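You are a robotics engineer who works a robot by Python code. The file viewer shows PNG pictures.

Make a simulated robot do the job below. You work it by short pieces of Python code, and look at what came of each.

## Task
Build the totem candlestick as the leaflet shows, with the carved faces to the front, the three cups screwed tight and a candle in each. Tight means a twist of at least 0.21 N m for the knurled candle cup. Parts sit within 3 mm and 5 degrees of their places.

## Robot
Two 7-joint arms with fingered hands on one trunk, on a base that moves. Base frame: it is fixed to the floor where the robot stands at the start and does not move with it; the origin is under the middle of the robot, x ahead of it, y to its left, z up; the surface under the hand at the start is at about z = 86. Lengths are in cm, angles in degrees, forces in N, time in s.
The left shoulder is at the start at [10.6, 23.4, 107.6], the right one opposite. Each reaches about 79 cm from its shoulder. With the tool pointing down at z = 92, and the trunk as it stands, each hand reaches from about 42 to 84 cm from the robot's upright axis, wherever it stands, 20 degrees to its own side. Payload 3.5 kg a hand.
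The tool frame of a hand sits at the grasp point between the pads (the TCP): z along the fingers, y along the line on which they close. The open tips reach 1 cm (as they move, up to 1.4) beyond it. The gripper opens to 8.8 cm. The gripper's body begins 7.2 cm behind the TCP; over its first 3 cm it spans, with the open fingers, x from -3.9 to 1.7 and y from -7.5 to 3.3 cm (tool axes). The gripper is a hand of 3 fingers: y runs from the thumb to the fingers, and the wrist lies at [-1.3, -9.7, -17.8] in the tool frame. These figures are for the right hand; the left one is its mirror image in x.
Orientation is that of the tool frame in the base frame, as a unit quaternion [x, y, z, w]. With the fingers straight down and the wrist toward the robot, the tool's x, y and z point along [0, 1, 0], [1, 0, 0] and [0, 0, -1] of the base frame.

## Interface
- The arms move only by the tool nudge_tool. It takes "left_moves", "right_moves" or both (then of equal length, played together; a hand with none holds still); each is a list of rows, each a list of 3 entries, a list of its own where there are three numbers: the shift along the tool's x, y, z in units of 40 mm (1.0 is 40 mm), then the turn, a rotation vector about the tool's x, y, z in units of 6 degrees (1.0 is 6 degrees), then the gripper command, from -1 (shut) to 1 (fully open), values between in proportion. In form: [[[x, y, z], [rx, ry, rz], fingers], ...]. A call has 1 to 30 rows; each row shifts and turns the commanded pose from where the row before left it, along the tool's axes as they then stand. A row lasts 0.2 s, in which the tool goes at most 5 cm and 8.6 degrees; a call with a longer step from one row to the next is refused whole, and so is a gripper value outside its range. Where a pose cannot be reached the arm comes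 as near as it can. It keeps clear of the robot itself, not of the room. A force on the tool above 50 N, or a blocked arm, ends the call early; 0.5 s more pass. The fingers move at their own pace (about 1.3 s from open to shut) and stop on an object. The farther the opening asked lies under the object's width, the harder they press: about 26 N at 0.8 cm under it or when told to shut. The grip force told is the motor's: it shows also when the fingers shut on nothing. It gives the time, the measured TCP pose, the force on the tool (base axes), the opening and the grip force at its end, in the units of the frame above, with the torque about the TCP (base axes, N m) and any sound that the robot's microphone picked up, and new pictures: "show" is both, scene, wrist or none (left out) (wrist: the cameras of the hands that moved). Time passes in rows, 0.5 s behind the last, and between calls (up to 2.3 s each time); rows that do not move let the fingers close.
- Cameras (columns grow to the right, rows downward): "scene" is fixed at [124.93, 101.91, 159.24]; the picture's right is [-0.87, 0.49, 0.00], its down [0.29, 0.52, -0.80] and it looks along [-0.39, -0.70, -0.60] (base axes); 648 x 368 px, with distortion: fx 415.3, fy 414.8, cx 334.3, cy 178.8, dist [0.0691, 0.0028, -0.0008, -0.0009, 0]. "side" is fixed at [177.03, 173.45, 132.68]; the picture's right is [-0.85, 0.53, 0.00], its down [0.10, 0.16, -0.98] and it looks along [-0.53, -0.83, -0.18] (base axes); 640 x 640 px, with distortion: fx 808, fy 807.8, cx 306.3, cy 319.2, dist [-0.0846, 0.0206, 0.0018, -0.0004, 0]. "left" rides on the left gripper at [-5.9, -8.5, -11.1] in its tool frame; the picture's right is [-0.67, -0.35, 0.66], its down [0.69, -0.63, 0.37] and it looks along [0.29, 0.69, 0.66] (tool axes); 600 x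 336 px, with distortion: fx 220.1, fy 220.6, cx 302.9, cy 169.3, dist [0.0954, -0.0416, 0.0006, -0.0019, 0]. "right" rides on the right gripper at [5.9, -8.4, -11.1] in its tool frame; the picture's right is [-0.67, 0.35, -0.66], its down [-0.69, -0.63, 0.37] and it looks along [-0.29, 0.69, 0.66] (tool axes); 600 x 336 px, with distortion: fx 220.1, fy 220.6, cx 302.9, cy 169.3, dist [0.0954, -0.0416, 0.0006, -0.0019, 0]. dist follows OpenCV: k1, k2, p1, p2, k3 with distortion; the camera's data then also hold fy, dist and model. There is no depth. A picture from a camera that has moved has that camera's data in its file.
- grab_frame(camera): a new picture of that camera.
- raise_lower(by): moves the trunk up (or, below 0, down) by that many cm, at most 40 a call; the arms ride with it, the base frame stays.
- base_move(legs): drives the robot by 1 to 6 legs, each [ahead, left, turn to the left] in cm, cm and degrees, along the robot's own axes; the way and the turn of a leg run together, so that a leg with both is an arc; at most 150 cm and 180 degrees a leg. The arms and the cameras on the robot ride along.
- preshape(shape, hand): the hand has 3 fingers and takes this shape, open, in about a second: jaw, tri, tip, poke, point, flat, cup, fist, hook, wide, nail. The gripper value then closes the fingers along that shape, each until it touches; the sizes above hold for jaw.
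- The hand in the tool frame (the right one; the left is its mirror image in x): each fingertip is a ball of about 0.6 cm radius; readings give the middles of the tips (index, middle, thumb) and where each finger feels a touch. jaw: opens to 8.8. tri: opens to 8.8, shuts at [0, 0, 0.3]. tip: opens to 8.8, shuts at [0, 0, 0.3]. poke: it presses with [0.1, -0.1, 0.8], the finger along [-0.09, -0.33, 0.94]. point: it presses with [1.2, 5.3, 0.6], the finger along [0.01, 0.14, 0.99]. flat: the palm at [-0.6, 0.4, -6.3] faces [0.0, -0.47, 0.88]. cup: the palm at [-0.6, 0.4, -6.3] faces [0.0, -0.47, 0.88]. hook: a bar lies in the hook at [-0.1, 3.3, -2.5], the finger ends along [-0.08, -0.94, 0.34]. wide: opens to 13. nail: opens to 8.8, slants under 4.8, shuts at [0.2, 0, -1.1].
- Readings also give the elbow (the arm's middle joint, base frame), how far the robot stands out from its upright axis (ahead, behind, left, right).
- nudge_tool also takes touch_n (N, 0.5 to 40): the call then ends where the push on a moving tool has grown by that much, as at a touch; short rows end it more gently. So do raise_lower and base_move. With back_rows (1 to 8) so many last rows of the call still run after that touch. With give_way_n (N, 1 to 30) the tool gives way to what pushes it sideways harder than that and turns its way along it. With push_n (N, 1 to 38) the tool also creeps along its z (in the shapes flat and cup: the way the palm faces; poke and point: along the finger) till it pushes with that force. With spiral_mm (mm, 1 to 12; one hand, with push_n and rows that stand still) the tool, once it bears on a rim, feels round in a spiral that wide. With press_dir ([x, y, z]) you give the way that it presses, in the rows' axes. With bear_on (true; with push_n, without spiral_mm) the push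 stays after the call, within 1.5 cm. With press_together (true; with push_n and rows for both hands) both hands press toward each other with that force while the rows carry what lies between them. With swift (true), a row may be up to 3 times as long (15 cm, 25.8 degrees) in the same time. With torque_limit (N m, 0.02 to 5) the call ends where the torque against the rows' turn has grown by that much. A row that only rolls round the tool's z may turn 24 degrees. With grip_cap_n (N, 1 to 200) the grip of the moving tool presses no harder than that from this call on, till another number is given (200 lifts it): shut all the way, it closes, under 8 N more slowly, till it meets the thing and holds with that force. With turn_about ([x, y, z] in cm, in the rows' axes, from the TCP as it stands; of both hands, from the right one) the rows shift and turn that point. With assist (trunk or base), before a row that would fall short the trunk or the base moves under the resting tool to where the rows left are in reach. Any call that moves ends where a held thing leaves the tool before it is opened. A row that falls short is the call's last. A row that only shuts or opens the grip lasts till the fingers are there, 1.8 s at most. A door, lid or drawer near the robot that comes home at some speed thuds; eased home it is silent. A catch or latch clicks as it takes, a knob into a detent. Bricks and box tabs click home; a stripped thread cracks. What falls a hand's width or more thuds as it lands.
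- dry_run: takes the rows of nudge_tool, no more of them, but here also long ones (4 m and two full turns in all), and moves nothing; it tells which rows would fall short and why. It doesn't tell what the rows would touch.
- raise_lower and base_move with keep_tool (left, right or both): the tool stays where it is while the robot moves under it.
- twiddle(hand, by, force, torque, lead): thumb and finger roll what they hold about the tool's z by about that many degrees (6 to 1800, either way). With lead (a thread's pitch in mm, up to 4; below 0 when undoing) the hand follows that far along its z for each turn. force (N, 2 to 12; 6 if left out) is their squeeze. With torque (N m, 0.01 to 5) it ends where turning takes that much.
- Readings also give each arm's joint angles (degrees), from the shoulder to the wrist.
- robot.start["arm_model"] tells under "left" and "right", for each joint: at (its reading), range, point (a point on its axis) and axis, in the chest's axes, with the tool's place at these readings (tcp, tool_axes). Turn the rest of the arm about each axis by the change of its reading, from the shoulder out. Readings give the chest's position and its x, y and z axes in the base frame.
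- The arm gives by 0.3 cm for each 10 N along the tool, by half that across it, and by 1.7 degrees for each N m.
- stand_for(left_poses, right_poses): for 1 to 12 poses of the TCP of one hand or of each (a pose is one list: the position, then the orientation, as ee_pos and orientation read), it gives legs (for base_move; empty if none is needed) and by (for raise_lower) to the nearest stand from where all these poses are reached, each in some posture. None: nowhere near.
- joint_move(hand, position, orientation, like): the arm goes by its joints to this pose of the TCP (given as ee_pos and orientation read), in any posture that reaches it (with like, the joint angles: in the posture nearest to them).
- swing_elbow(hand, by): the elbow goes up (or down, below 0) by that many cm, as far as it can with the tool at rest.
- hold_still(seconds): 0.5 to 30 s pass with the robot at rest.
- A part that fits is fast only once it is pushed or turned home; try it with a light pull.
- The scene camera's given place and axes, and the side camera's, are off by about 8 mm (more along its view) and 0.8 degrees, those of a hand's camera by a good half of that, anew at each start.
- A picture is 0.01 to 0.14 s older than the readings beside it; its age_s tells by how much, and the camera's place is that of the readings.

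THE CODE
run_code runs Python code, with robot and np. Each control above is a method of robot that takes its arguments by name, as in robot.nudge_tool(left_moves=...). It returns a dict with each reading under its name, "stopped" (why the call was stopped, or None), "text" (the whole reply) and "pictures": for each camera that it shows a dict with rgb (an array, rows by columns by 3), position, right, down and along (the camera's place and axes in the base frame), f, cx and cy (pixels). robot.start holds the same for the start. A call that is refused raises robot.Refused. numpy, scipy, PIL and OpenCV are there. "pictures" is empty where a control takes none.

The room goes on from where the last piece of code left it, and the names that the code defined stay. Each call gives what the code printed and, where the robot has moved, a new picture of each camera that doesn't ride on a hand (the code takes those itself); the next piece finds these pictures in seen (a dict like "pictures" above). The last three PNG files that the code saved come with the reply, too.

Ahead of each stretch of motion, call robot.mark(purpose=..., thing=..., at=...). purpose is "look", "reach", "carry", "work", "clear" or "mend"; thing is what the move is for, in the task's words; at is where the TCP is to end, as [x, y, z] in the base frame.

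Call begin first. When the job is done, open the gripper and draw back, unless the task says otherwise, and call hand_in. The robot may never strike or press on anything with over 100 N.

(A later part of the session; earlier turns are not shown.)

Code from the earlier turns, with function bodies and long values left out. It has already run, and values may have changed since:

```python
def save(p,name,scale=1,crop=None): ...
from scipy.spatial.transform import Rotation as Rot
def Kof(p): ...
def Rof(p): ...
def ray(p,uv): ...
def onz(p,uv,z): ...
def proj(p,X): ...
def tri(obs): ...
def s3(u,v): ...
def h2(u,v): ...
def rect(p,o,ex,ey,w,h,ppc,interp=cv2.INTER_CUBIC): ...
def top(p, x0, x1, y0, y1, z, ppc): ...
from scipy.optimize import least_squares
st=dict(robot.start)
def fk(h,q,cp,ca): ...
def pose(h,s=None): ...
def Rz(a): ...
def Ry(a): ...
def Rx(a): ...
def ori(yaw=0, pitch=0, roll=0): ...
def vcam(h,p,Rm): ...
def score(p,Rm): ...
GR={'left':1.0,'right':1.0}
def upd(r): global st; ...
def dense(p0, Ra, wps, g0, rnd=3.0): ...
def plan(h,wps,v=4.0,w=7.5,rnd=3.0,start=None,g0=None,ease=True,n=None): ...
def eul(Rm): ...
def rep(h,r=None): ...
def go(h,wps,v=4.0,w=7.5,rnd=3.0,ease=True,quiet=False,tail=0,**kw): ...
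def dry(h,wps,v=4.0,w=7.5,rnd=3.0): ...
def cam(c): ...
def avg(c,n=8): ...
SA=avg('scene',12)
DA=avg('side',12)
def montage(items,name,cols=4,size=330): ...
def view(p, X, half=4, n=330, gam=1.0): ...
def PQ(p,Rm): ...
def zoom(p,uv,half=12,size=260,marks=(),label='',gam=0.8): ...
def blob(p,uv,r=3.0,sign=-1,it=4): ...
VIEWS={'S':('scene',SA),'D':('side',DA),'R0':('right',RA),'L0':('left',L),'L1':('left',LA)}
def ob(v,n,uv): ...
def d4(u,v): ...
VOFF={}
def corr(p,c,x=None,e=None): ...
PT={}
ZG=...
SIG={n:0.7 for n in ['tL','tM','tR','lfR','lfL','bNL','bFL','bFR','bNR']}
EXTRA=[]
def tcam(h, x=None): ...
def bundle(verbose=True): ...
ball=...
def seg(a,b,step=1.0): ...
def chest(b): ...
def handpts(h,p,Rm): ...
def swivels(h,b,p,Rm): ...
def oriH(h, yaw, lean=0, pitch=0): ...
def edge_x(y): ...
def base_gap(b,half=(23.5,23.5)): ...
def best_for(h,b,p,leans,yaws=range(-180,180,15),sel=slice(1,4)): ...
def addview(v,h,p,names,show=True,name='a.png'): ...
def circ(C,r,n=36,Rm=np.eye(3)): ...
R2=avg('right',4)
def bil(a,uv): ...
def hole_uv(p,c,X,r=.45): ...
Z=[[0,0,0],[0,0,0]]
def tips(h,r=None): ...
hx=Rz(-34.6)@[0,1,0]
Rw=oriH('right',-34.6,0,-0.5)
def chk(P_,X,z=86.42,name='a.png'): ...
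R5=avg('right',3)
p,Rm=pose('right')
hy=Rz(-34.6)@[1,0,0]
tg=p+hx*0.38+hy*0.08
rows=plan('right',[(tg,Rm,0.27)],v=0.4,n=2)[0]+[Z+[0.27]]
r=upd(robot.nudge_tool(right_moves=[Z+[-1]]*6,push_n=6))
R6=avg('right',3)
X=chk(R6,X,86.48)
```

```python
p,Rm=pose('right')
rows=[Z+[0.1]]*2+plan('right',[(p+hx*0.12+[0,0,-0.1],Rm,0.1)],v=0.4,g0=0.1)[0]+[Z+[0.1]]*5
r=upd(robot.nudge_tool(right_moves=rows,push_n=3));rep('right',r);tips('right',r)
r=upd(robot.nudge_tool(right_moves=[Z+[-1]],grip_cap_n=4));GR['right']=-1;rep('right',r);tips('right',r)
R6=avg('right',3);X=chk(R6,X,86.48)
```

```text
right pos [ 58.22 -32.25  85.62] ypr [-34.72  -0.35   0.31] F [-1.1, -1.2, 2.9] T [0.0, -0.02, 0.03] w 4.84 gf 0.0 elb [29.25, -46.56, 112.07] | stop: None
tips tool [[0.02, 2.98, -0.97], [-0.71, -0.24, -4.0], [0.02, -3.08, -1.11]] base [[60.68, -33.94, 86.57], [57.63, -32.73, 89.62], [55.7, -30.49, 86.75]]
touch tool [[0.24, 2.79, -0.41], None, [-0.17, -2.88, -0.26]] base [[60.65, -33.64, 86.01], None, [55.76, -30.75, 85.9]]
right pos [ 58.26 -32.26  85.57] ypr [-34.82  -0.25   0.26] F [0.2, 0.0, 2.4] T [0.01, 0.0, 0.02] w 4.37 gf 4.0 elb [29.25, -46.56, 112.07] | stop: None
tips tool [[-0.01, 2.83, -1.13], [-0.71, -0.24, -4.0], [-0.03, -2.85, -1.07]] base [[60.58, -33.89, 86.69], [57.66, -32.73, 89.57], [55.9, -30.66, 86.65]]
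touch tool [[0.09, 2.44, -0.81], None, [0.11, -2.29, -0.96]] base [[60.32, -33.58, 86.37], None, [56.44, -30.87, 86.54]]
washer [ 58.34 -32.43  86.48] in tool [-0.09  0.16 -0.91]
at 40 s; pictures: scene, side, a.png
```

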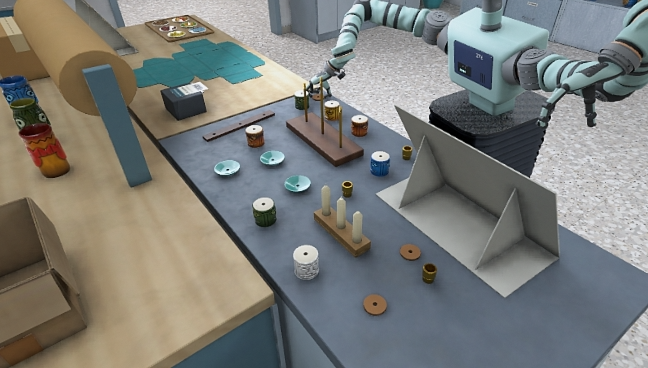

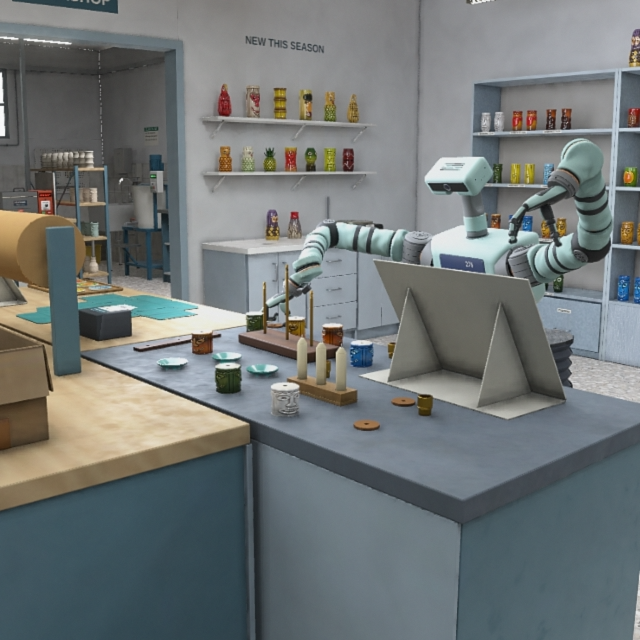

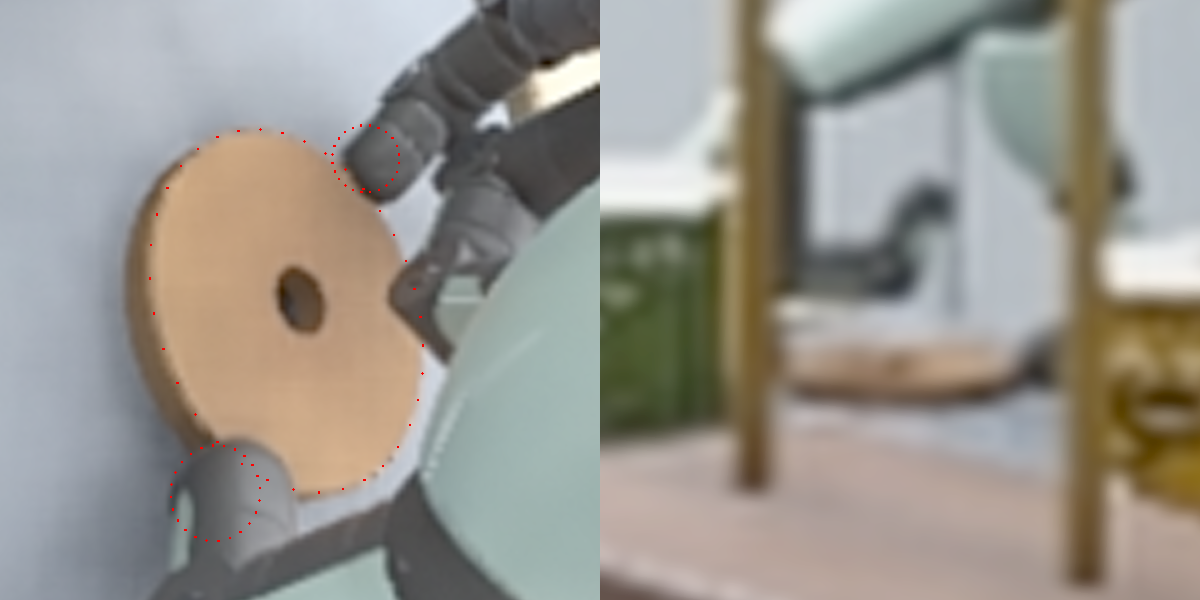

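```python
robot.mark(purpose='carry',thing='washer',at=[72.5,-13.3,89.0])
p,Rm=pose('right');u6=hole_uv(R6,corr(R6,'right'),X)
r=go('right',[(p+[0,0,2.4],Rm)],v=0.8);tips('right',r)
R7=avg('right',2);c=corr(R7,'right')
montage([zoom(R7,u6,60,600,[u6],gam=.6),view(corr(avg('side',4),'side'),X+[0,0,1.5],6,600,.7)],'a.png',2,600)
```

```text
right pos [ 58.32 -32.26  88.04] ypr [-34.72  -0.35   0.31] F [0.5, -0.4, -0.5] T [0.02, -0.01, -0.02] w 4.22 gf 4.1 elb [28.88, -46.98, 112.44] | stop: None
tips tool [[0.02, 2.69, -1.1], [-0.66, -0.32, -4.47], [-0.04, -2.7, -1.27]] base [[60.54, -33.78, 89.12], [57.69, -32.66, 92.51], [56.08, -30.77, 89.33]]
touch tool [[-0.04, 2.5, -0.59], None, [0.19, -2.27, -0.6]] base [[60.35, -33.72, 88.61], None, [56.56, -30.82, 88.66]]
at 42 s; pictures: scene, side, a.png
```

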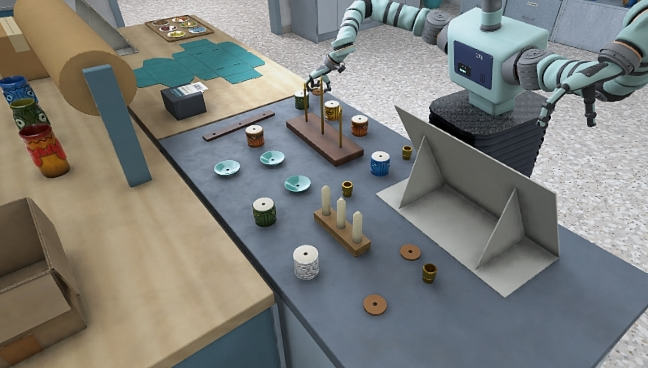

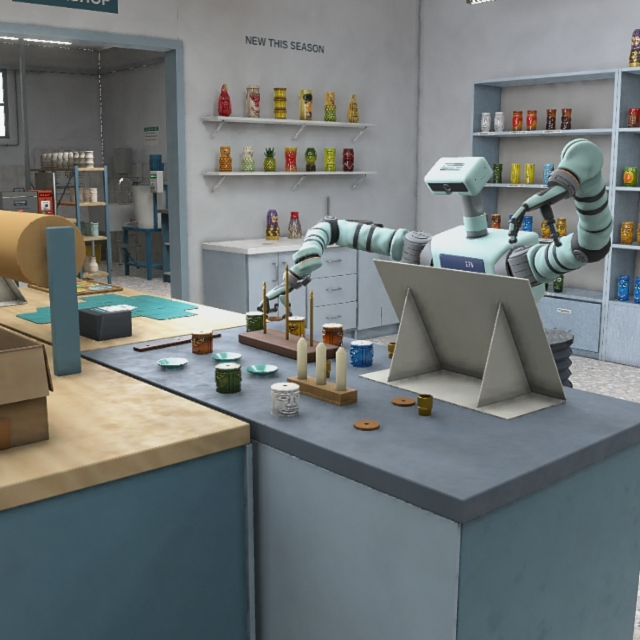

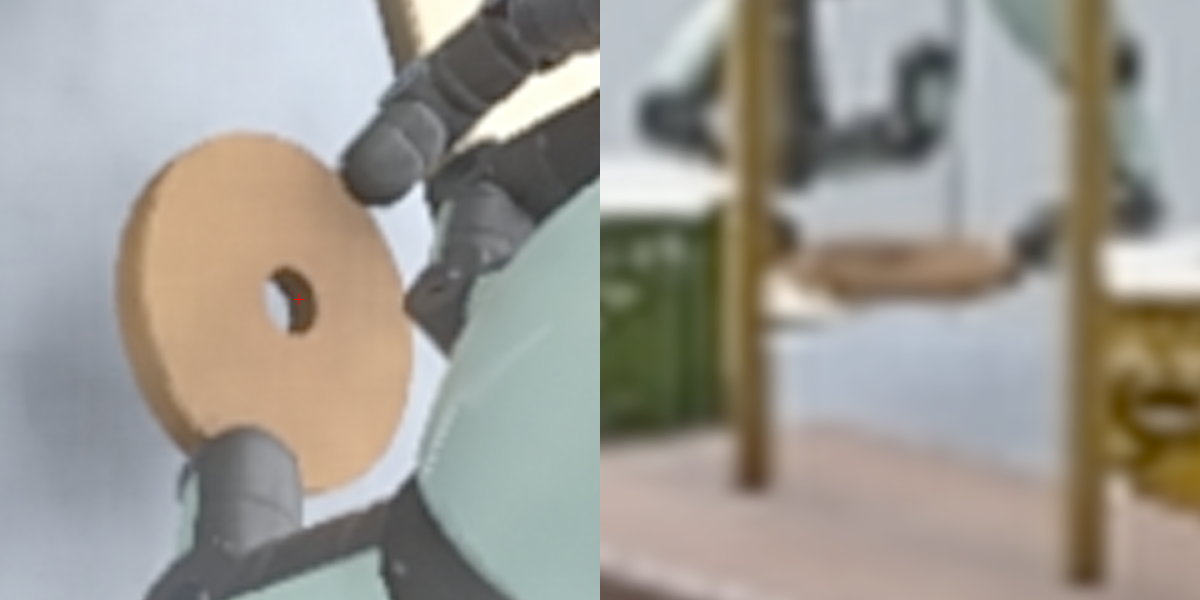

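```python
tR=PT['tR'];Rp=oriH('right',-10,0,-0.3)
hold=np.array([0.0,0.1,-0.8])
tg=tR+[0,0,5.0]-Rp@hold
p,Rm=pose('right')
r=go('right',[(p+[1,2,10],Rm),(tg+[-3,-3,0.5],Rp),(tg,Rp)],v=3,rnd=6);tips('right',r)
R9=avg('right',4);save(R9,'r.png',2)
```

```text
right pos [ 72.62 -12.97 106.79] ypr [-9.98 -0.46 -0.37] F [0.3, -0.1, -0.2] T [-0.01, -0.01, -0.01] w 4.14 gf 3.7 elb [38.3, -27.48, 118.61] | stop: None
tips tool [[-0.06, 2.65, -1.0], [-0.66, -0.25, -4.62], [0.14, -2.59, -1.19]] base [[75.23, -13.48, 107.77], [72.3, -13.55, 111.42], [70.1, -12.38, 108.0]]
touch tool [[0.12, 2.52, -0.58], None, [0.44, -2.16, -0.55]] base [[75.13, -13.29, 107.35], None, [70.57, -12.16, 107.35]]
at 45 s; pictures: scene, side, r.png
```

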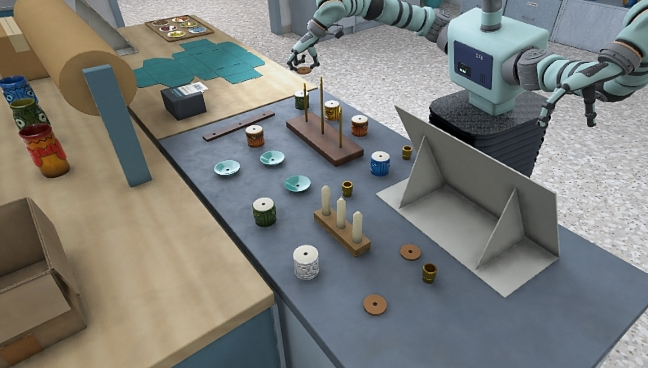

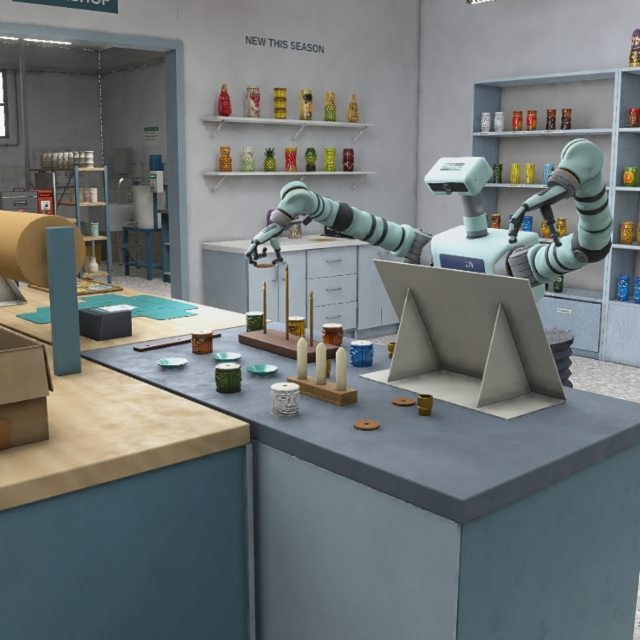

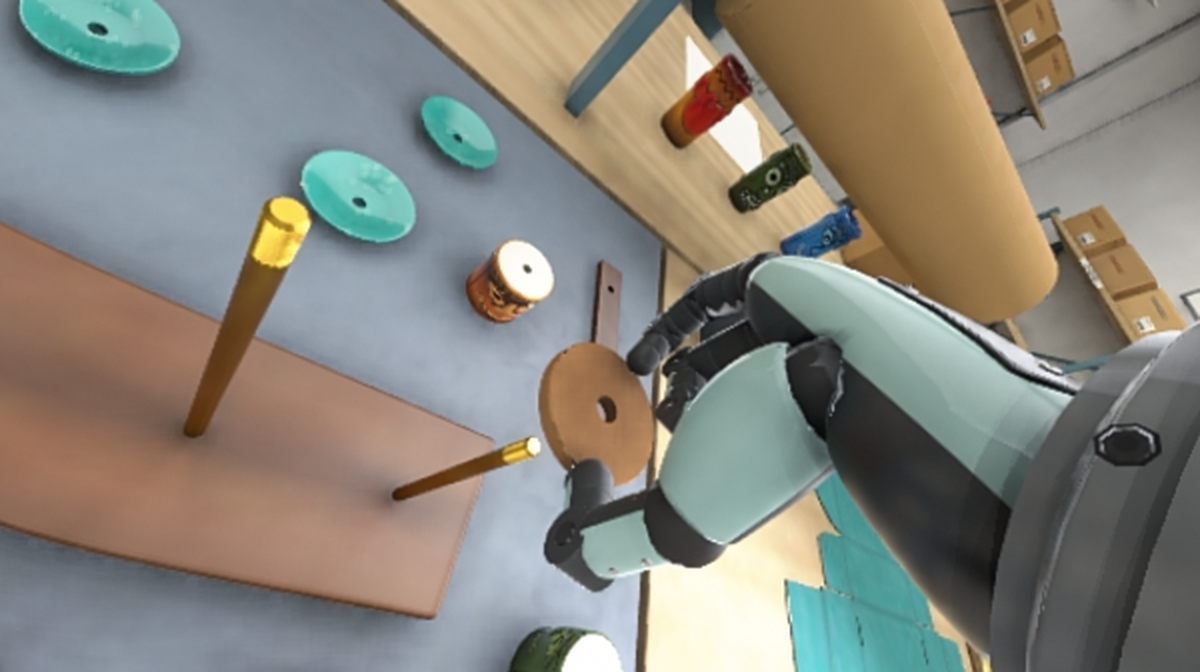

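```python
def edges(p,uv,nrm,L=3.0,step=0.125,minc=6):
    # strongest colour edge along each normal; returns offsets and strengths
    a=np.asarray(p['rgb'],np.float32);t=np.arange(-L-.5,L+.5+1e-6,step)
    pts=uv[:,None,:]+t[None,:,None]*nrm[:,None,:];tg=np.stack([-nrm[:,1],nrm[:,0]],1)[:,None,:]
    v=(bil(a,pts)+bil(a,pts+.6*tg)+bil(a,pts-.6*tg))/3
    k=int(round(.5/step));g=np.linalg.norm(v[:,2*k:]-v[:,:-2*k],axis=2);tt=t[k:-k]
    gw=g*np.exp(-.5*(tt/(1.2*L))**2);i=gw.argmax(1);off=np.zeros(len(uv))
    for j,ii in enumerate(i):
        m=np.abs(tt-tt[ii])<=1.0;w=np.clip(g[j]-.5*g[j,ii],0,None)*m;off[j]=(w*tt).sum()/max(w.sum(),1e-9)
    s=g[np.arange(len(uv)),i];ok=(s>minc)&(i>0)&(i<len(tt)-1)
    ok&=(uv[:,0]>3)&(uv[:,0]<a.shape[1]-4)&(uv[:,1]>3)&(uv[:,1]<a.shape[0]-4)
    return off,ok
def fitmodel(p,c,model,x0,sig,Ls=(4,2.5,1.5,1.5),keep=None,minc=6):
    # model(x)->(points Nx3, tangents Nx3)
    x=np.array(x0,float);x0=x.copy();sig=np.array(sig,float)
    for L_ in Ls:
        P,T=model(x);uv=proj(c,P);t=proj(c,P+.01*T)-uv;t/=np.linalg.norm(t,axis=1)[:,None];n=np.stack([t[:,1],-t[:,0]],1)
        off,ok=edges(p,uv,n,L_,minc=minc)
        if keep is not None: ok&=keep(P,uv)
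        e=uv+off[:,None]*n
        f=lambda y:np.concatenate([(((proj(c,model(y)[0])-e)*n).sum(1)/.3)[ok],(y-x0)/sig])
        s=least_squares(f,x,loss='cauchy',f_scale=1.0);x=s.x
    res=s.fun[:ok.sum()]*.3
    return x,e[ok][np.abs(res)<.6],np.median(np.abs(res)) if len(res) else 9
def rodmodel(c,z0,z1,n=30):
    zs=np.linspace(z0,z1,n)
    def m(x):
        d=np.array([x[0],x[1]])-c['position'][:2];D=np.linalg.norm(d);d/=D;s=np.array([-d[1],d[0]]);k=x[2]/D
        P=[np.c_[np.tile(x[:2]+x[2]*(sg*s*np.sqrt(1-k*k)-d*k),(n,1)),zs] for sg in(1,-1)]
        return np.concatenate(P),np.tile([0,0,1.],(2*n,1))
    return m
def ringmodel(radii,n=48):
    # x: centre(3), tilt about x,y (deg), radii scale free per ring ; rings: (r,dz)
    th=np.linspace(0,2*np.pi,n,endpoint=False);U=np.stack([np.cos(th),np.sin(th),0*th],1);V=np.stack([-np.sin(th),np.cos(th),0*th],1)
    def m(x):
        Rm=Rot.from_rotvec(np.radians([x[3],x[4],0])).as_matrix()
        P=np.concatenate([x[:3]+(U*(r+x[5+i])+[0,0,dz])@Rm.T for i,(r,dz) in enumerate(radii)])
        return P,np.tile(V@Rm.T,(len(radii),1))
    return m
addview('R9','right',R9,['d1','d2','d3','brown2','bar1'],name='b.png')
ob('R9','tR',blob(R9,h2(533,446),4,sign=1));ob('R9','tM',h2(289,213));SIG[('R9','tR')]=.4;SIG[('R9','tM')]=.6
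ob('R9','bFR',h2(492,440));ob('R9','bNR',h2(435,617))
bundle(['tL','tM','tR'])
c=corr(R9,'right',e=VOFF['R9']);ims=[]
for n in ['tM','tR']:
    m=rodmodel(c,89.5,PT[n][2]-.4);x,e,q=fitmodel(R9,c,m,[*PT[n][:2],.4],[.15,.15,.05]);print(n,x,q,len(e))
    ims.append(zoom(R9,proj(c,PT[n])[0],22,450,[proj(c,m(x)[0]),proj(c,circ([*x[:2],PT[n][2]],.33,16))]))
    ims.append(zoom(R9,proj(c,[*x[:2],88.6])[0],22,450,[proj(c,m(x)[0]),proj(c,circ([*x[:2],88.6],.4,16))]))
t=tcam('right');m=ringmodel([(2.42,0),(.46,0)])
x,e,q=fitmodel(R9,t,m,[0,0,-.8,0,0,0,0],[.3,.3,.15,5,5,.02,.03]);print(x,q,len(e))
ims.append(zoom(R9,proj(t,x[:3])[0],45,450,[proj(t,m(x)[0])]));ims.append(zoom(R9,proj(t,x[:3])[0],45,450,[e]))
montage(ims,'a.png',3,450)
```

```text
cost 18.0 101
{'scene': array([ 0.23, -0.55,  0.1 , -0.65, -0.37,  0.19]), 'side': array([-0.31,  0.21,  0.15,  0.12,  0.07,  0.08]), 'left': array([ 0.26, -0.08,  0.24, -0.49,  0.15,  0.47]), 'right': array([-0.15,  0.1 , -0.34,  0.02,  0.88, -0.27])}
{}
tL [ 70.37   6.78 102.89] +- [0.22 0.15 0.18]
tM [ 71.42  -3.25 108.38] +- [0.21 0.14 0.19]
tR [ 72.45 -13.27 102.89] +- [0.21 0.17 0.19]
tM [71.4  -3.2   0.39] 0.3791969234656928 45
tR [ 72.47 -13.26   0.39] 0.13644836806438482 60
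[ 0.09  0.02 -0.81  4.03 -0.03  0.   -0.02] 0.24197517660134393 67
at 45 s; pictures: b.png, a.png
```

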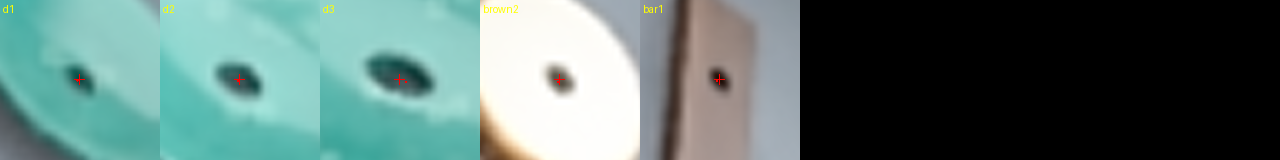

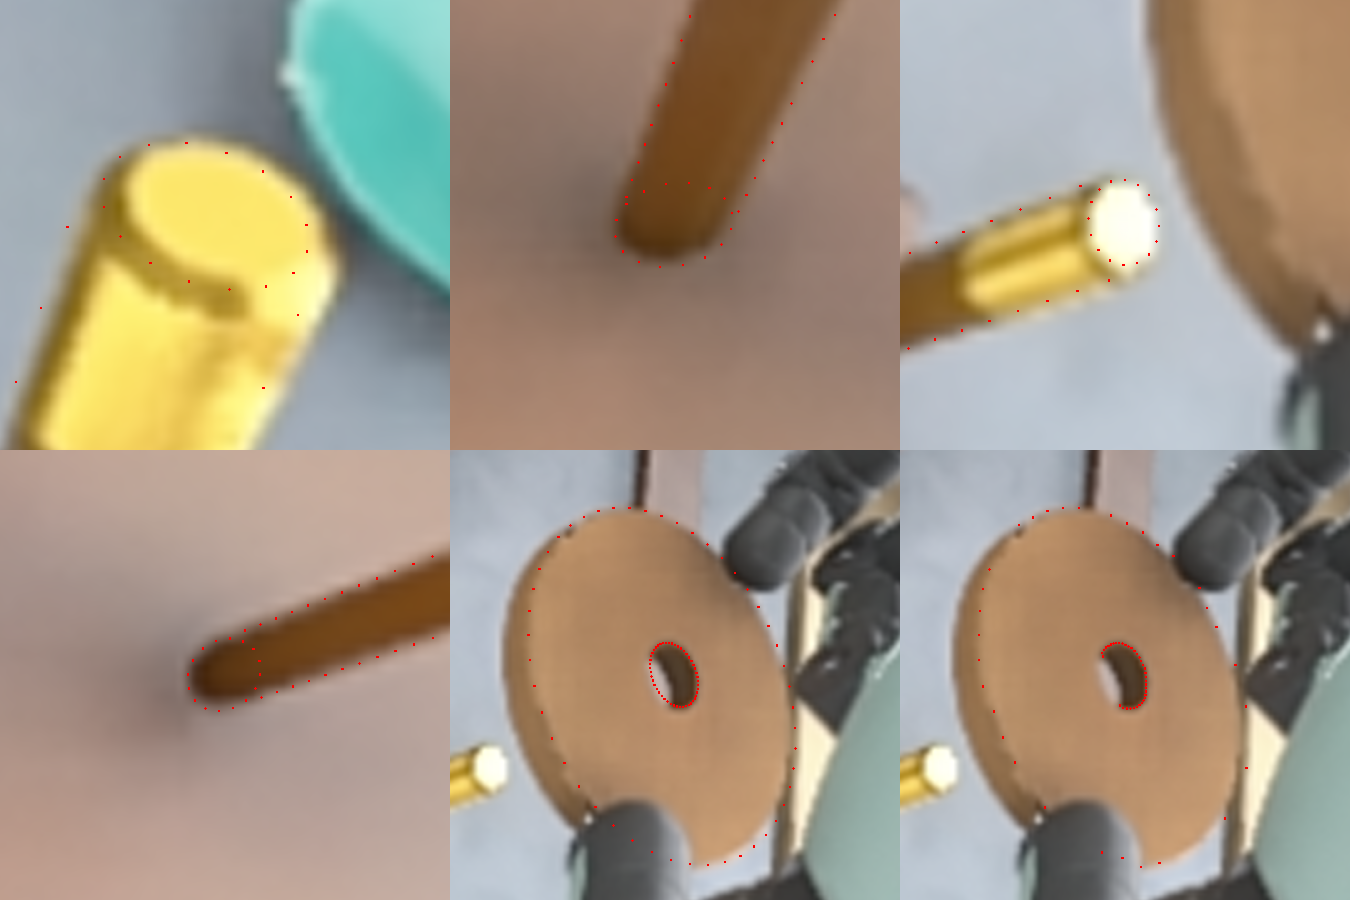

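```python
def cylmodel(c,R_,H_,r_=None,n=60,axes=np.eye(3),rb=None,top=True,sides=False):
    # x: top centre(3), tilt about the first two axes (deg), dR, dr ; the body extends along -axes[:,2]
    th=np.linspace(0,2*np.pi,n,endpoint=False);U=np.stack([np.cos(th),np.sin(th),0*th],1);V=np.stack([-np.sin(th),np.cos(th),0*th],1)
    sel={}
    def m(x):
        Rm=axes@Rot.from_rotvec(np.radians([x[3],x[4],0])).as_matrix();u=U@Rm.T;v=V@Rm.T;a=Rm[:,2];B=x[:3]-H_*a
        Rb=(R_ if rb is None else rb)+x[5]
        if not sel:
            sel['b']=((c['position']-(B+u*Rb))*u).sum(1)>1.0
            if r_:
                q=B+u*r_;d=c['position']-q;hit=q+d*(H_/(d@a))[:,None];sel['h']=np.linalg.norm(hit-x[:3],axis=1)<r_-.12
        P=[x[:3]+u*(R_+x[5]),(B+u*Rb)[sel['b']]];T=[v,v[sel['b']]]
        if r_:
            P+=[(x[:3]+u*(r_+x[6]))[::2],(B+u*(r_+x[6]))[sel['h']]];T+=[v[::2],v[sel['h']]]
        return np.concatenate(P),np.concatenate(T)
    return m
def tipfit(p,c,X,r=.3):
    m=ringmodel([(r,0)],32)
    x,e,q=fitmodel(p,c,m,[*X,0,0,0],[.3,.3,.001,.01,.01,.02],Ls=(2.5,1.5,1.2),minc=10)
    return proj(c,x[:3])[0],m(x)[0],e
uv,ring,e=tipfit(R9,c,onz(c,proj(c,PT['tM'])[0]+[-1.2,-2],PT['tM'][2]));ob('R9','tM',uv);SIG[('R9','tM')]=.4
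i0=zoom(R9,uv,22,450,[proj(c,ring),uv])
def rodfoot(v,n,z):
    h,p=VIEWS[v];c=corr(p,h,e=VOFF.get(v));X=np.array([*PT[n][:2],z]);rm=rodmodel(c,z+.3,z+3,10)
    d=c['position'][:2]-X[:2];a0=np.arctan2(d[1],d[0]);th=a0+np.linspace(-1.2,1.2,12)
    def m(x):
        P,T=rm(x);return np.r_[P,np.c_[x[0]+x[2]*np.cos(th),x[1]+x[2]*np.sin(th),z+0*th]],np.r_[T,np.c_[-np.sin(th),np.cos(th),0*th]]
    x,e,q=fitmodel(p,c,m,[*X[:2],.39],[.3,.3,.03],Ls=(2.5,1.5,1.2));return proj(c,[*x[:2],z])[0],proj(c,m(x)[0])
ims=[i0]
for v,n in [('R9','M'),('R9','R'),('R0','L'),('R0','M'),('R0','R')]:
    uv,pp=rodfoot(v,'t'+n,88.6);ob(v,'s'+n,uv);PT['s'+n]=np.array([*PT['t'+n][:2],88.6]);SIG['s'+n]=.4
    ims.append(zoom(VIEWS[v][1],uv,12,450,[pp,uv]))
ZG['base']+=['sL','sM','sR']
EXTRA.append(lambda P:np.concatenate([(P['t'+n]-P['s'+n])[:2]/.015 for n in 'LMR']))
EXTRA.append(lambda P:(P['w1'][2]-86.47)/.06)
bundle(['tL','tM','tR','sM','green1'])
TA=np.diag([1,-1,-1.])
t=tcam('right')
c2=corr(R2,'right',e=VOFF['R2']);m=cylmodel(c2,2.42,.5,.45)
x,e,q=fitmodel(R2,c2,m,[*PT['w1'],0,0,0,0],[.3,.3,.001,.01,.01,.1,.05]);print('on table',x,q,len(e));WR=2.42+x[5];Wr=.45+x[6]
m=cylmodel(t,WR,.5,Wr,axes=TA)
x,e,q=fitmodel(R9,t,m,[0.1,0,-.8,0,0,0,0],[.3,.3,.2,5,5,.005,.01]);print('held',x,q,len(e));xw=x
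ims+=[zoom(R9,proj(t,x[:3])[0],45,450,[proj(t,m(x)[0])],gam=.7),zoom(R9,proj(t,x[:3])[0],45,450,[e],gam=.7)]
montage(ims,'a.png',4,350)
```

```text
cost 21.6 112
{'scene': array([ 0.21, -0.55,  0.1 , -0.69, -0.42,  0.15]), 'side': array([-0.24,  0.28,  0.06,  0.12,  0.02,  0.08]), 'left': array([ 0.37, -0.15,  0.39, -0.48,  0.12,  0.44]), 'right': array([-0.21,  0.03, -0.19,  0.04,  0.97, -0.37])}
{}
green1 [ 66.94 -28.7   91.46] +- [0.19 0.16 0.1 ]
sM [71.58 -3.22 88.66] +- [0.18 0.13 0.12]
tL [ 70.54   6.8  102.78] +- [0.18 0.13 0.13]
tM [ 71.58  -3.22 108.3 ] +- [0.18 0.13 0.14]
tR [ 72.62 -13.25 102.79] +- [0.18 0.15 0.13]
on table [ 57.61 -33.67  86.49   0.     0.    -0.03  -0.  ] 0.2312246397842711 109
held [ 0.21  0.02 -0.83  3.39 -0.87 -0.   -0.01] 0.2316834602687691 92
at 45 s; pictures: a.png
```

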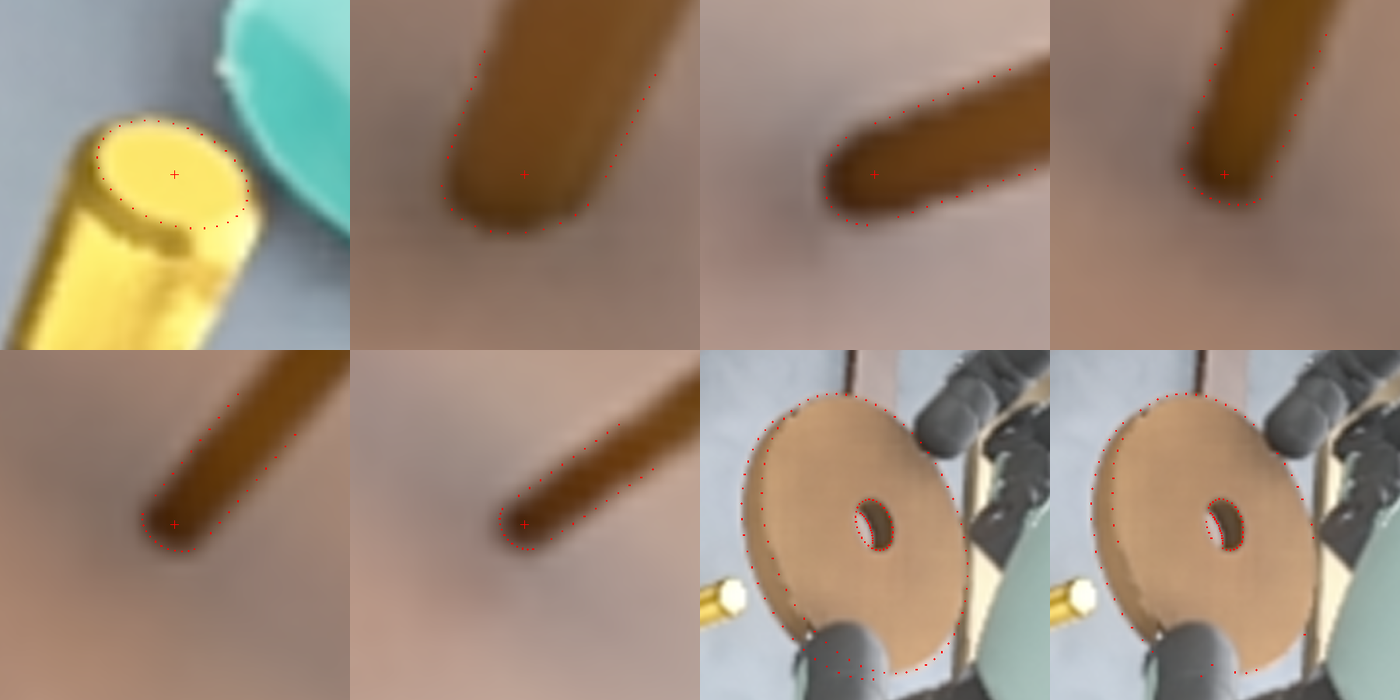

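```python
def toolof(h,c):
    t=tcam(h);Rm=Rof(c).T@Rof(t);return c['position']-Rm@t['position'],Rm
def tilt(x): return TA@Rot.from_rotvec(np.radians([x[3],x[4],0])).as_matrix()
def shift(h,dp,dR=np.eye(3),**kw):
    p,Rm=pose(h);return go(h,[(p+dp,dR@Rm)],**kw)
def upright(a):
    ax=np.cross(a,[0,0,1.]);s=np.linalg.norm(ax)
    return Rot.from_rotvec(ax/max(s,1e-9)*np.arcsin(s)).as_matrix()
c=corr(R9,'right',e=VOFF['R9']);pt,Rt=toolof('right',c)
ax=tilt(xw)[:,2];hb=xw[:3]-.5*ax
dR=upright(Rt@ax)
dp=PT['tR']+[0,0,.5]-(pt+dR@Rt@hb);print(dp,Rot.from_matrix(dR).as_rotvec(degrees=True))
r=shift('right',dp,dR,v=1.5)
def rodcheck(h,P_,n,zlo,zhi,foot=None):
    c=corr(P_,h);X=PT[n];rm=rodmodel(c,zlo,zhi,24)
    d=c['position'][:2]-X[:2];th=np.arctan2(d[1],d[0])+np.linspace(-1.2,1.2,12)
    def m(x):
        P,T=rm(x)
        if foot is None: return P,T
        return np.r_[P,np.c_[x[0]+x[2]*np.cos(th),x[1]+x[2]*np.sin(th),foot+0*th]],np.r_[T,np.c_[-np.sin(th),np.cos(th),0*th]]
    x,e,q=fitmodel(P_,c,m,[*X[:2],.39],[.1,.1,.02],Ls=(2.5,1.5,1.2));return c,x,e
Ra=avg('right',3);c,x,e=rodcheck('right',Ra,'tR',89,99.5,88.66);pt,Rt=toolof('right',c)
t=tcam('right');m=cylmodel(t,WR,.5,Wr,axes=TA);xw,e2,q=fitmodel(Ra,t,m,xw,[.3,.3,.2,5,5,.005,.01]);hb=xw[:3]-.5*tilt(xw)[:,2]
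print('rod',x,'hole bottom',pt+Rt@hb,'axis',Rt@tilt(xw)[:,2],xw)
W=pt+Rt@hb;D3=corr(avg('side',8),'side');S3=corr(avg('scene',8),'scene')
montage([zoom(Ra,proj(c,W-[0,0,3])[0],65,460,[e,e2],gam=.7),zoom(D3,proj(D3,W)[0],16,460,[proj(D3,circ(W,WR)),proj(D3,PT['tR'])]),zoom(S3,proj(S3,W)[0],14,460,[proj(S3,circ(W+[0,0,.5],WR)),proj(S3,W+[0,0,.5]),proj(S3,seg(PT['tR']-[0,0,2],PT['sR']))])],'a.png',3,460)
```

```text
[ 0.09 -0.49 -3.88] [-1.09 -3.53  0.  ]
right pos [ 72.57 -13.72 103.02] ypr [-9.88  3.15 -0.7 ] F [0.3, 0.5, 0.2] T [0.01, 0.0, 0.02] w 4.14 gf 3.7 elb [38.88, -30.28, 116.76] | stop: None
rod [ 72.66 -13.37   0.38] hole bottom [ 72.7  -13.51 103.32] axis [-0.01 -0.01  1.  ] [ 0.18  0.09 -0.78  2.87 -1.68 -0.   -0.  ]
at 47 s; pictures: scene, side, a.png
```

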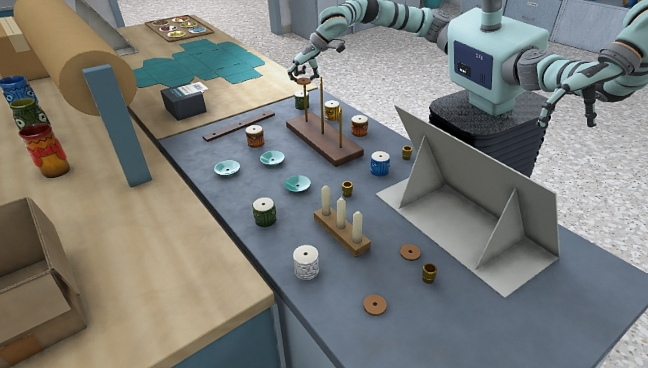

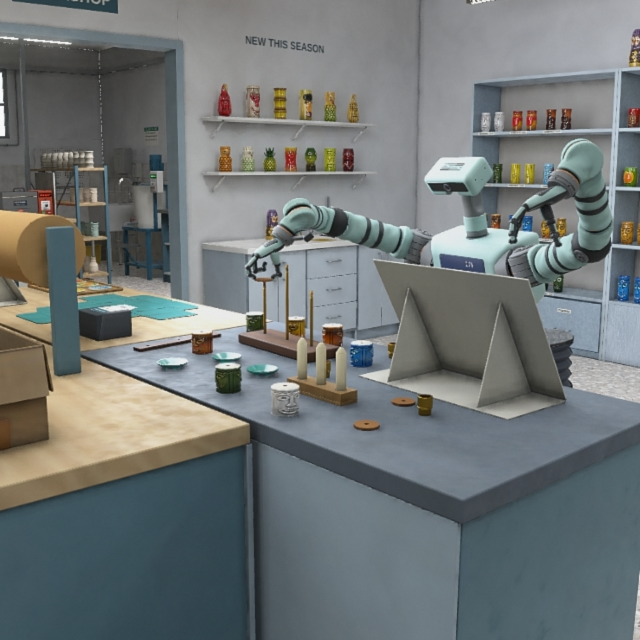

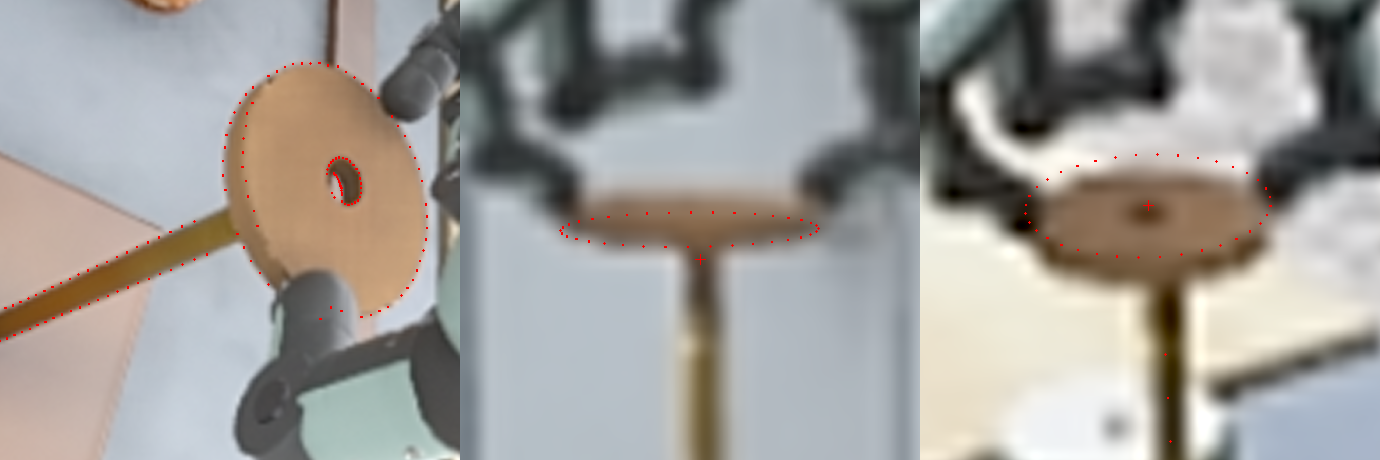

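```python
p,Rm=pose('right');d=np.array([-0.14,0.2,0])
r=go('right',[(p+d+[0,0,-.1],Rm),(p+d+[0,0,-2.2],Rm)],v=0.3,rnd=0,touch_n=2);tips('right',r)
Ra=avg('right',2);c=corr(Ra,'right');pt,Rt=toolof('right',c)
D3=corr(avg('side',4),'side')
montage([zoom(Ra,proj(t,xw[:3])[0],55,460,[proj(t,m(xw)[0])],gam=.7),zoom(D3,proj(D3,PT['tR'])[0],20,460)],'a.png',2,460)
```

```text
right pos [ 72.35 -13.47 100.82] ypr [-9.88  3.15 -0.7 ] F [1.3, 0.6, -0.1] T [0.02, -0.02, 0.01] w 4.1 gf 3.8 elb [38.8, -30.78, 115.79] | stop: None
tips tool [[0.06, 2.7, -1.11], [-0.66, -0.25, -4.62], [0.19, -2.7, -1.15]] base [[74.96, -13.85, 102.08], [71.75, -13.98, 105.43], [69.67, -12.8, 101.82]]
touch tool [[0.09, 2.46, -0.53], None, [0.32, -2.15, -0.56]] base [[74.76, -13.79, 101.48], None, [70.26, -12.77, 101.26]]
at 49 s; pictures: scene, side, a.png
```

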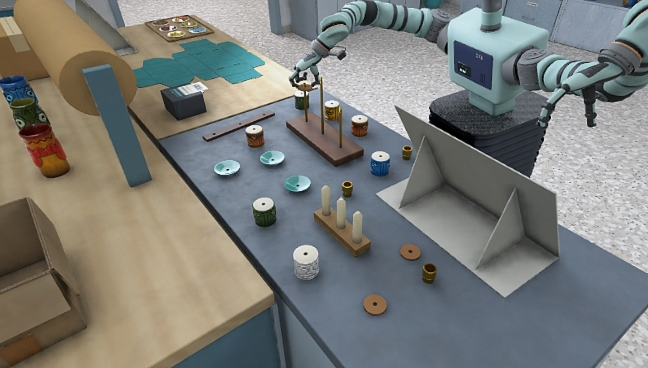

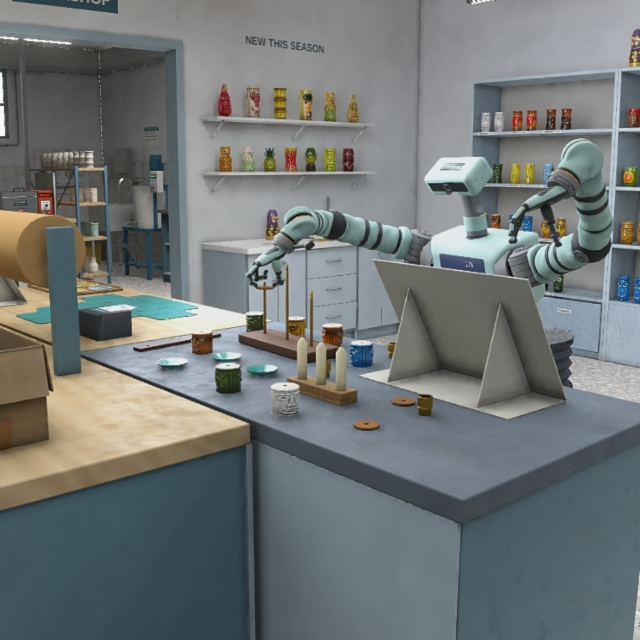

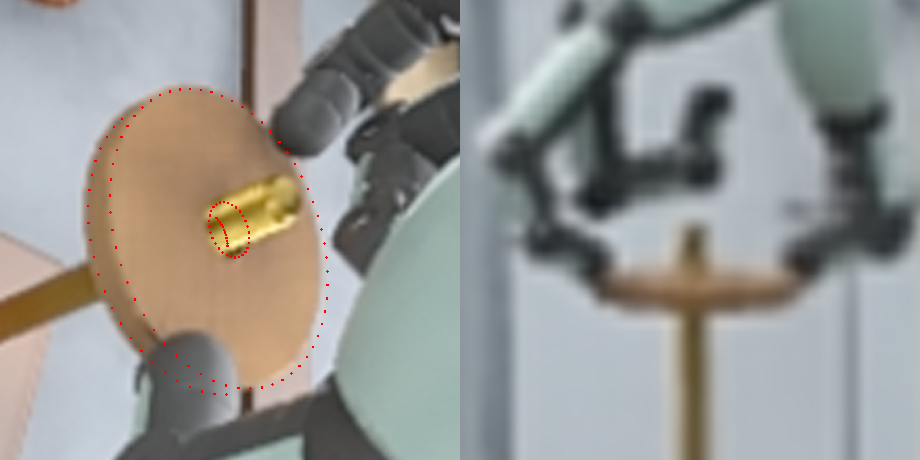

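```python
def along_rod(h,hold,C,zs,Rs,g=None):
    return [(np.array([C[0],C[1],z])-Rm@hold,Rm,g) for z,Rm in zip(zs,Rs)]
p,Rm=pose('right');hold=np.array([0.18,0.05,-0.55]);C=p+Rm@hold+[0.04,0.02,0]
y0,p0,r0=eul(Rm)
Rs=[ori(y0,p0,a) for a in (8,17,26,27)]
wps=along_rod('right',hold,C,[C[2]-.3,C[2]-1.2,C[2]-2.8,C[2]-5],Rs)
r=go('right',wps,v=1.0,w=4,rnd=0,touch_n=5);tips('right',r)
Ra=avg('right',2);D3=corr(avg('side',4),'side')
montage([zoom(Ra,proj(t,xw[:3])[0],80,460,gam=.7),zoom(D3,proj(D3,PT['tR']-[0,0,3])[0],32,460)],'a.png',2,460)
```

```text
right pos [ 72.29 -13.2   99.83] ypr [-9.73  3.29 14.23] F [-0.2, -0.3, 0.3] T [-0.02, 0.01, 0.02] w 2.86 gf 0.0 elb [38.2, -34.73, 112.68] | stop: stopped in row 6 (right hand): the held thing left the tool; the commanded pose is now the measured one
tips tool [[0.04, 1.93, -0.97], [-0.64, -0.27, -4.12], [0.08, -2.03, -1.2]] base [[74.1, -13.71, 100.89], [71.53, -14.73, 103.64], [70.19, -13.06, 100.89]]
at 52 s; pictures: scene, side, a.png
```

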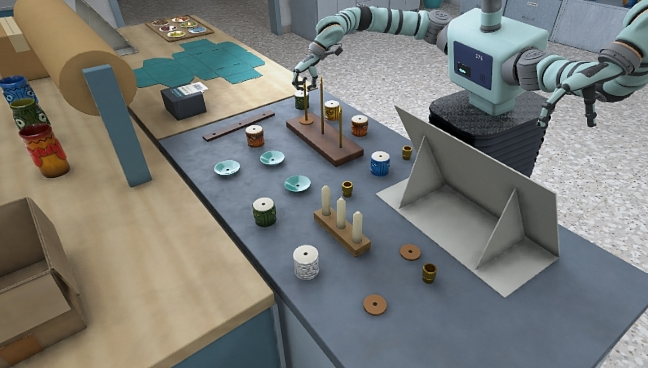

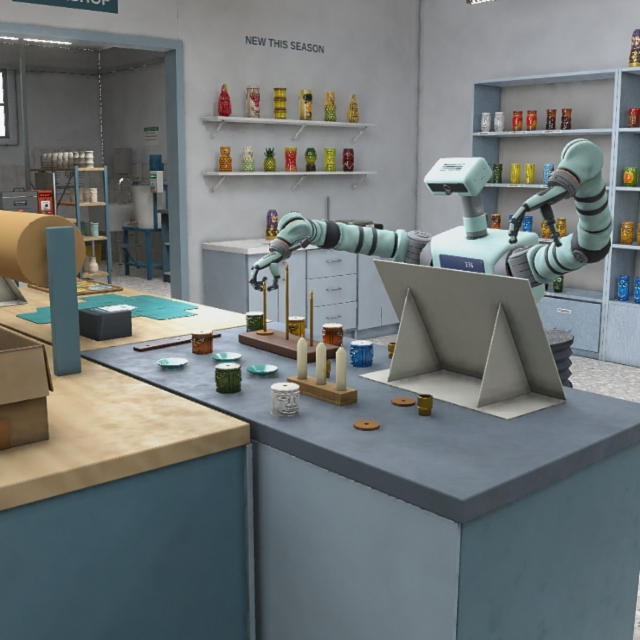

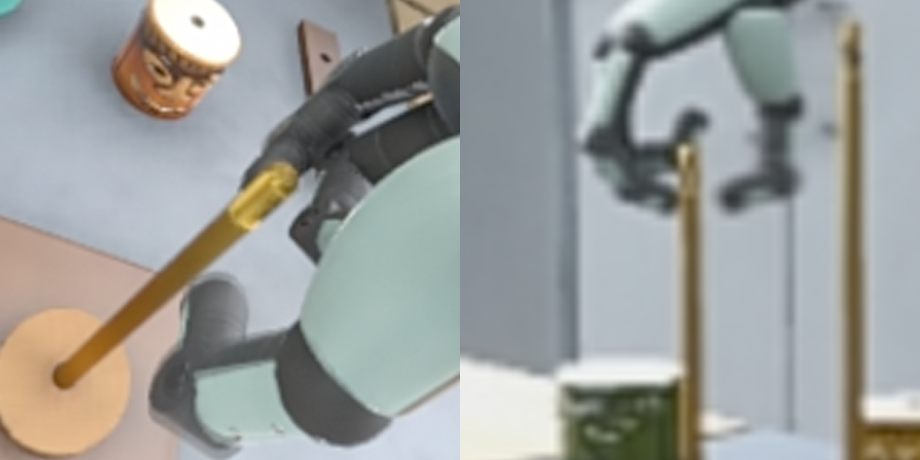

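```python
def go2(wl,wr,v=4.0,w=7.5,rnd=3.0,**kw):
    a,_=plan('left',wl,v,w,rnd);b,_=plan('right',wr,v,w,rnd);n=max(len(a),len(b))
    a,_=plan('left',wl,v,w,rnd,n=n);b,_=plan('right',wr,v,w,rnd,n=n)
    for i in range(0,n,30):
        r=upd(robot.nudge_tool(left_moves=a[i:i+30],right_moves=b[i:i+30],**kw))
        GR['left']=a[min(i+29,n-1)][2];GR['right']=b[min(i+29,n-1)][2]
        if r['stopped']: break
    rep('left',r);rep('right',r);return r
PT['cup3']=tri([(corr(SA,'scene'),s3(779,652)),(corr(DA,'side'),d4(1220,624))])[0];print('cup3',PT['cup3'],PT['w2'],PT['w3'])
out=[]
for hd in [-70,-82,-95,-110]:
  for bx in range(75,125,5):
    by=max(y for y in np.arange(105,140,1.) if base_gap((bx,y,hd))<4.5 or y==105)
    b=(bx,by,hd,0)
    br=best_for('right',b,[*PT['w2'][:2],85.6],[0],[-150,-135,-120,-60,-45],slice(2,4));bl=best_for('left',b,[*PT['w3'][:2],85.6],[0],[-150,-135,-120,-105,-90],slice(2,4))
    if br[0]>3 and bl[0]>3: print(b,br,bl[:4])
robot.mark(purpose='clear',thing='washer',at=[48,-22,120])
p,Rm=pose('right');GR['right']=0.2
pl,Rl=pose('left')
r=go2([([47,27,120],ori(-25),1)],[(p+[0,-.3,1],Rm,0.2),(p+[0,-1.5,7],Rm,0.2),([48,-22,120],ori(-30),0.2)],rnd=3)
```

```text
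cup3 [77.77 58.66 89.48] [76.67 50.84 86.48] [91.93 58.98 86.48]
(100, np.float64(121.0), -82, 0) (np.float64(4.7), -150, 0, np.float64(50.9), array([10.58,  9.4 ,  4.73,  5.8 , 10.35, 10.58])) (np.float64(22.7), -120, 0, np.float64(53.7))
(105, np.float64(122.0), -82, 0) (np.float64(7.6), -150, 0, np.float64(51.5), array([10.58, 10.58,  7.56,  8.41, 10.58, 10.58])) (np.float64(22.7), -120, 0, np.float64(57.2))
(90, np.float64(122.0), -95, 0) (np.float64(7.5), -135, 0, np.float64(57.4), array([9.89, 8.62, 7.54, 8.14, 9.89, 9.89])) (np.float64(22.7), -120, 0, np.float64(44.7))
(95, np.float64(122.0), -95, 0) (np.float64(7.4), -135, 0, np.float64(56.2), array([9.89, 9.11, 7.44, 8.2 , 9.89, 9.89])) (np.float64(22.7), -120, 0, np.float64(46.6))
(100, np.float64(121.0), -95, 0) (np.float64(9.5), -150, 0, np.float64(56.4), array([10.58, 10.58,  9.51, 10.08, 10.58, 10.58])) (np.float64(22.7), -120, 0, np.float64(48.0))
(105, np.float64(121.0), -95, 0) (np.float64(10.6), -150, 0, np.float64(55.8), array([10.58, 10.58, 10.58, 10.58, 10.58, 10.58])) (np.float64(22.7), -120, 0, np.float64(50.7))
(110, np.float64(120.0), -95, 0) (np.float64(10.6), -150, 0, np.float64(54.7), array([10.58, 10.58, 10.58, 10.58, 10.58, 10.58])) (np.float64(22.7), -120, 0, np.float64(52.9))
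(115, np.float64(120.0), -95, 0) (np.float64(10.6), -150, 0, np.float64(55.1), array([10.58, 10.58, 10.58, 10.58, 10.58, 10.58])) (np.float64(22.7), -120, 0, np.float64(56.3))
(115, np.float64(118.0), -110, 0) (np.float64(9.6), -120, 0, np.float64(56.9), array([9.63, 9.63, 9.63, 9.63, 9.63, 9.63])) (np.float64(22.7), -120, 0, np.float64(48.3))
(120, np.float64(116.0), -110, 0) (np.float64(9.9), -135, 0, np.float64(56.7), array([9.89, 9.89, 9.89, 9.89, 9.89, 9.89])) (np.float64(22.7), -120, 0, np.float64(50.8))
left pos [ 46.93  26.78 120.08] ypr [-25.    -0.19   0.12] F [-1.6, 0.7, 1.2] T [0.01, 0.02, 0.02] w 8.79 gf 0.1 elb [24.93, 48.04, 117.96] | stop: None
right pos [ 47.69 -22.02 120.12] ypr [-30.15  -0.14   0.21] F [0.4, -0.5, 0.3] T [0.0, 0.03, 0.0] w 5.14 gf 0.0 elb [24.56, -41.52, 128.11] | stop: None
at 55 s; pictures: scene, side
```

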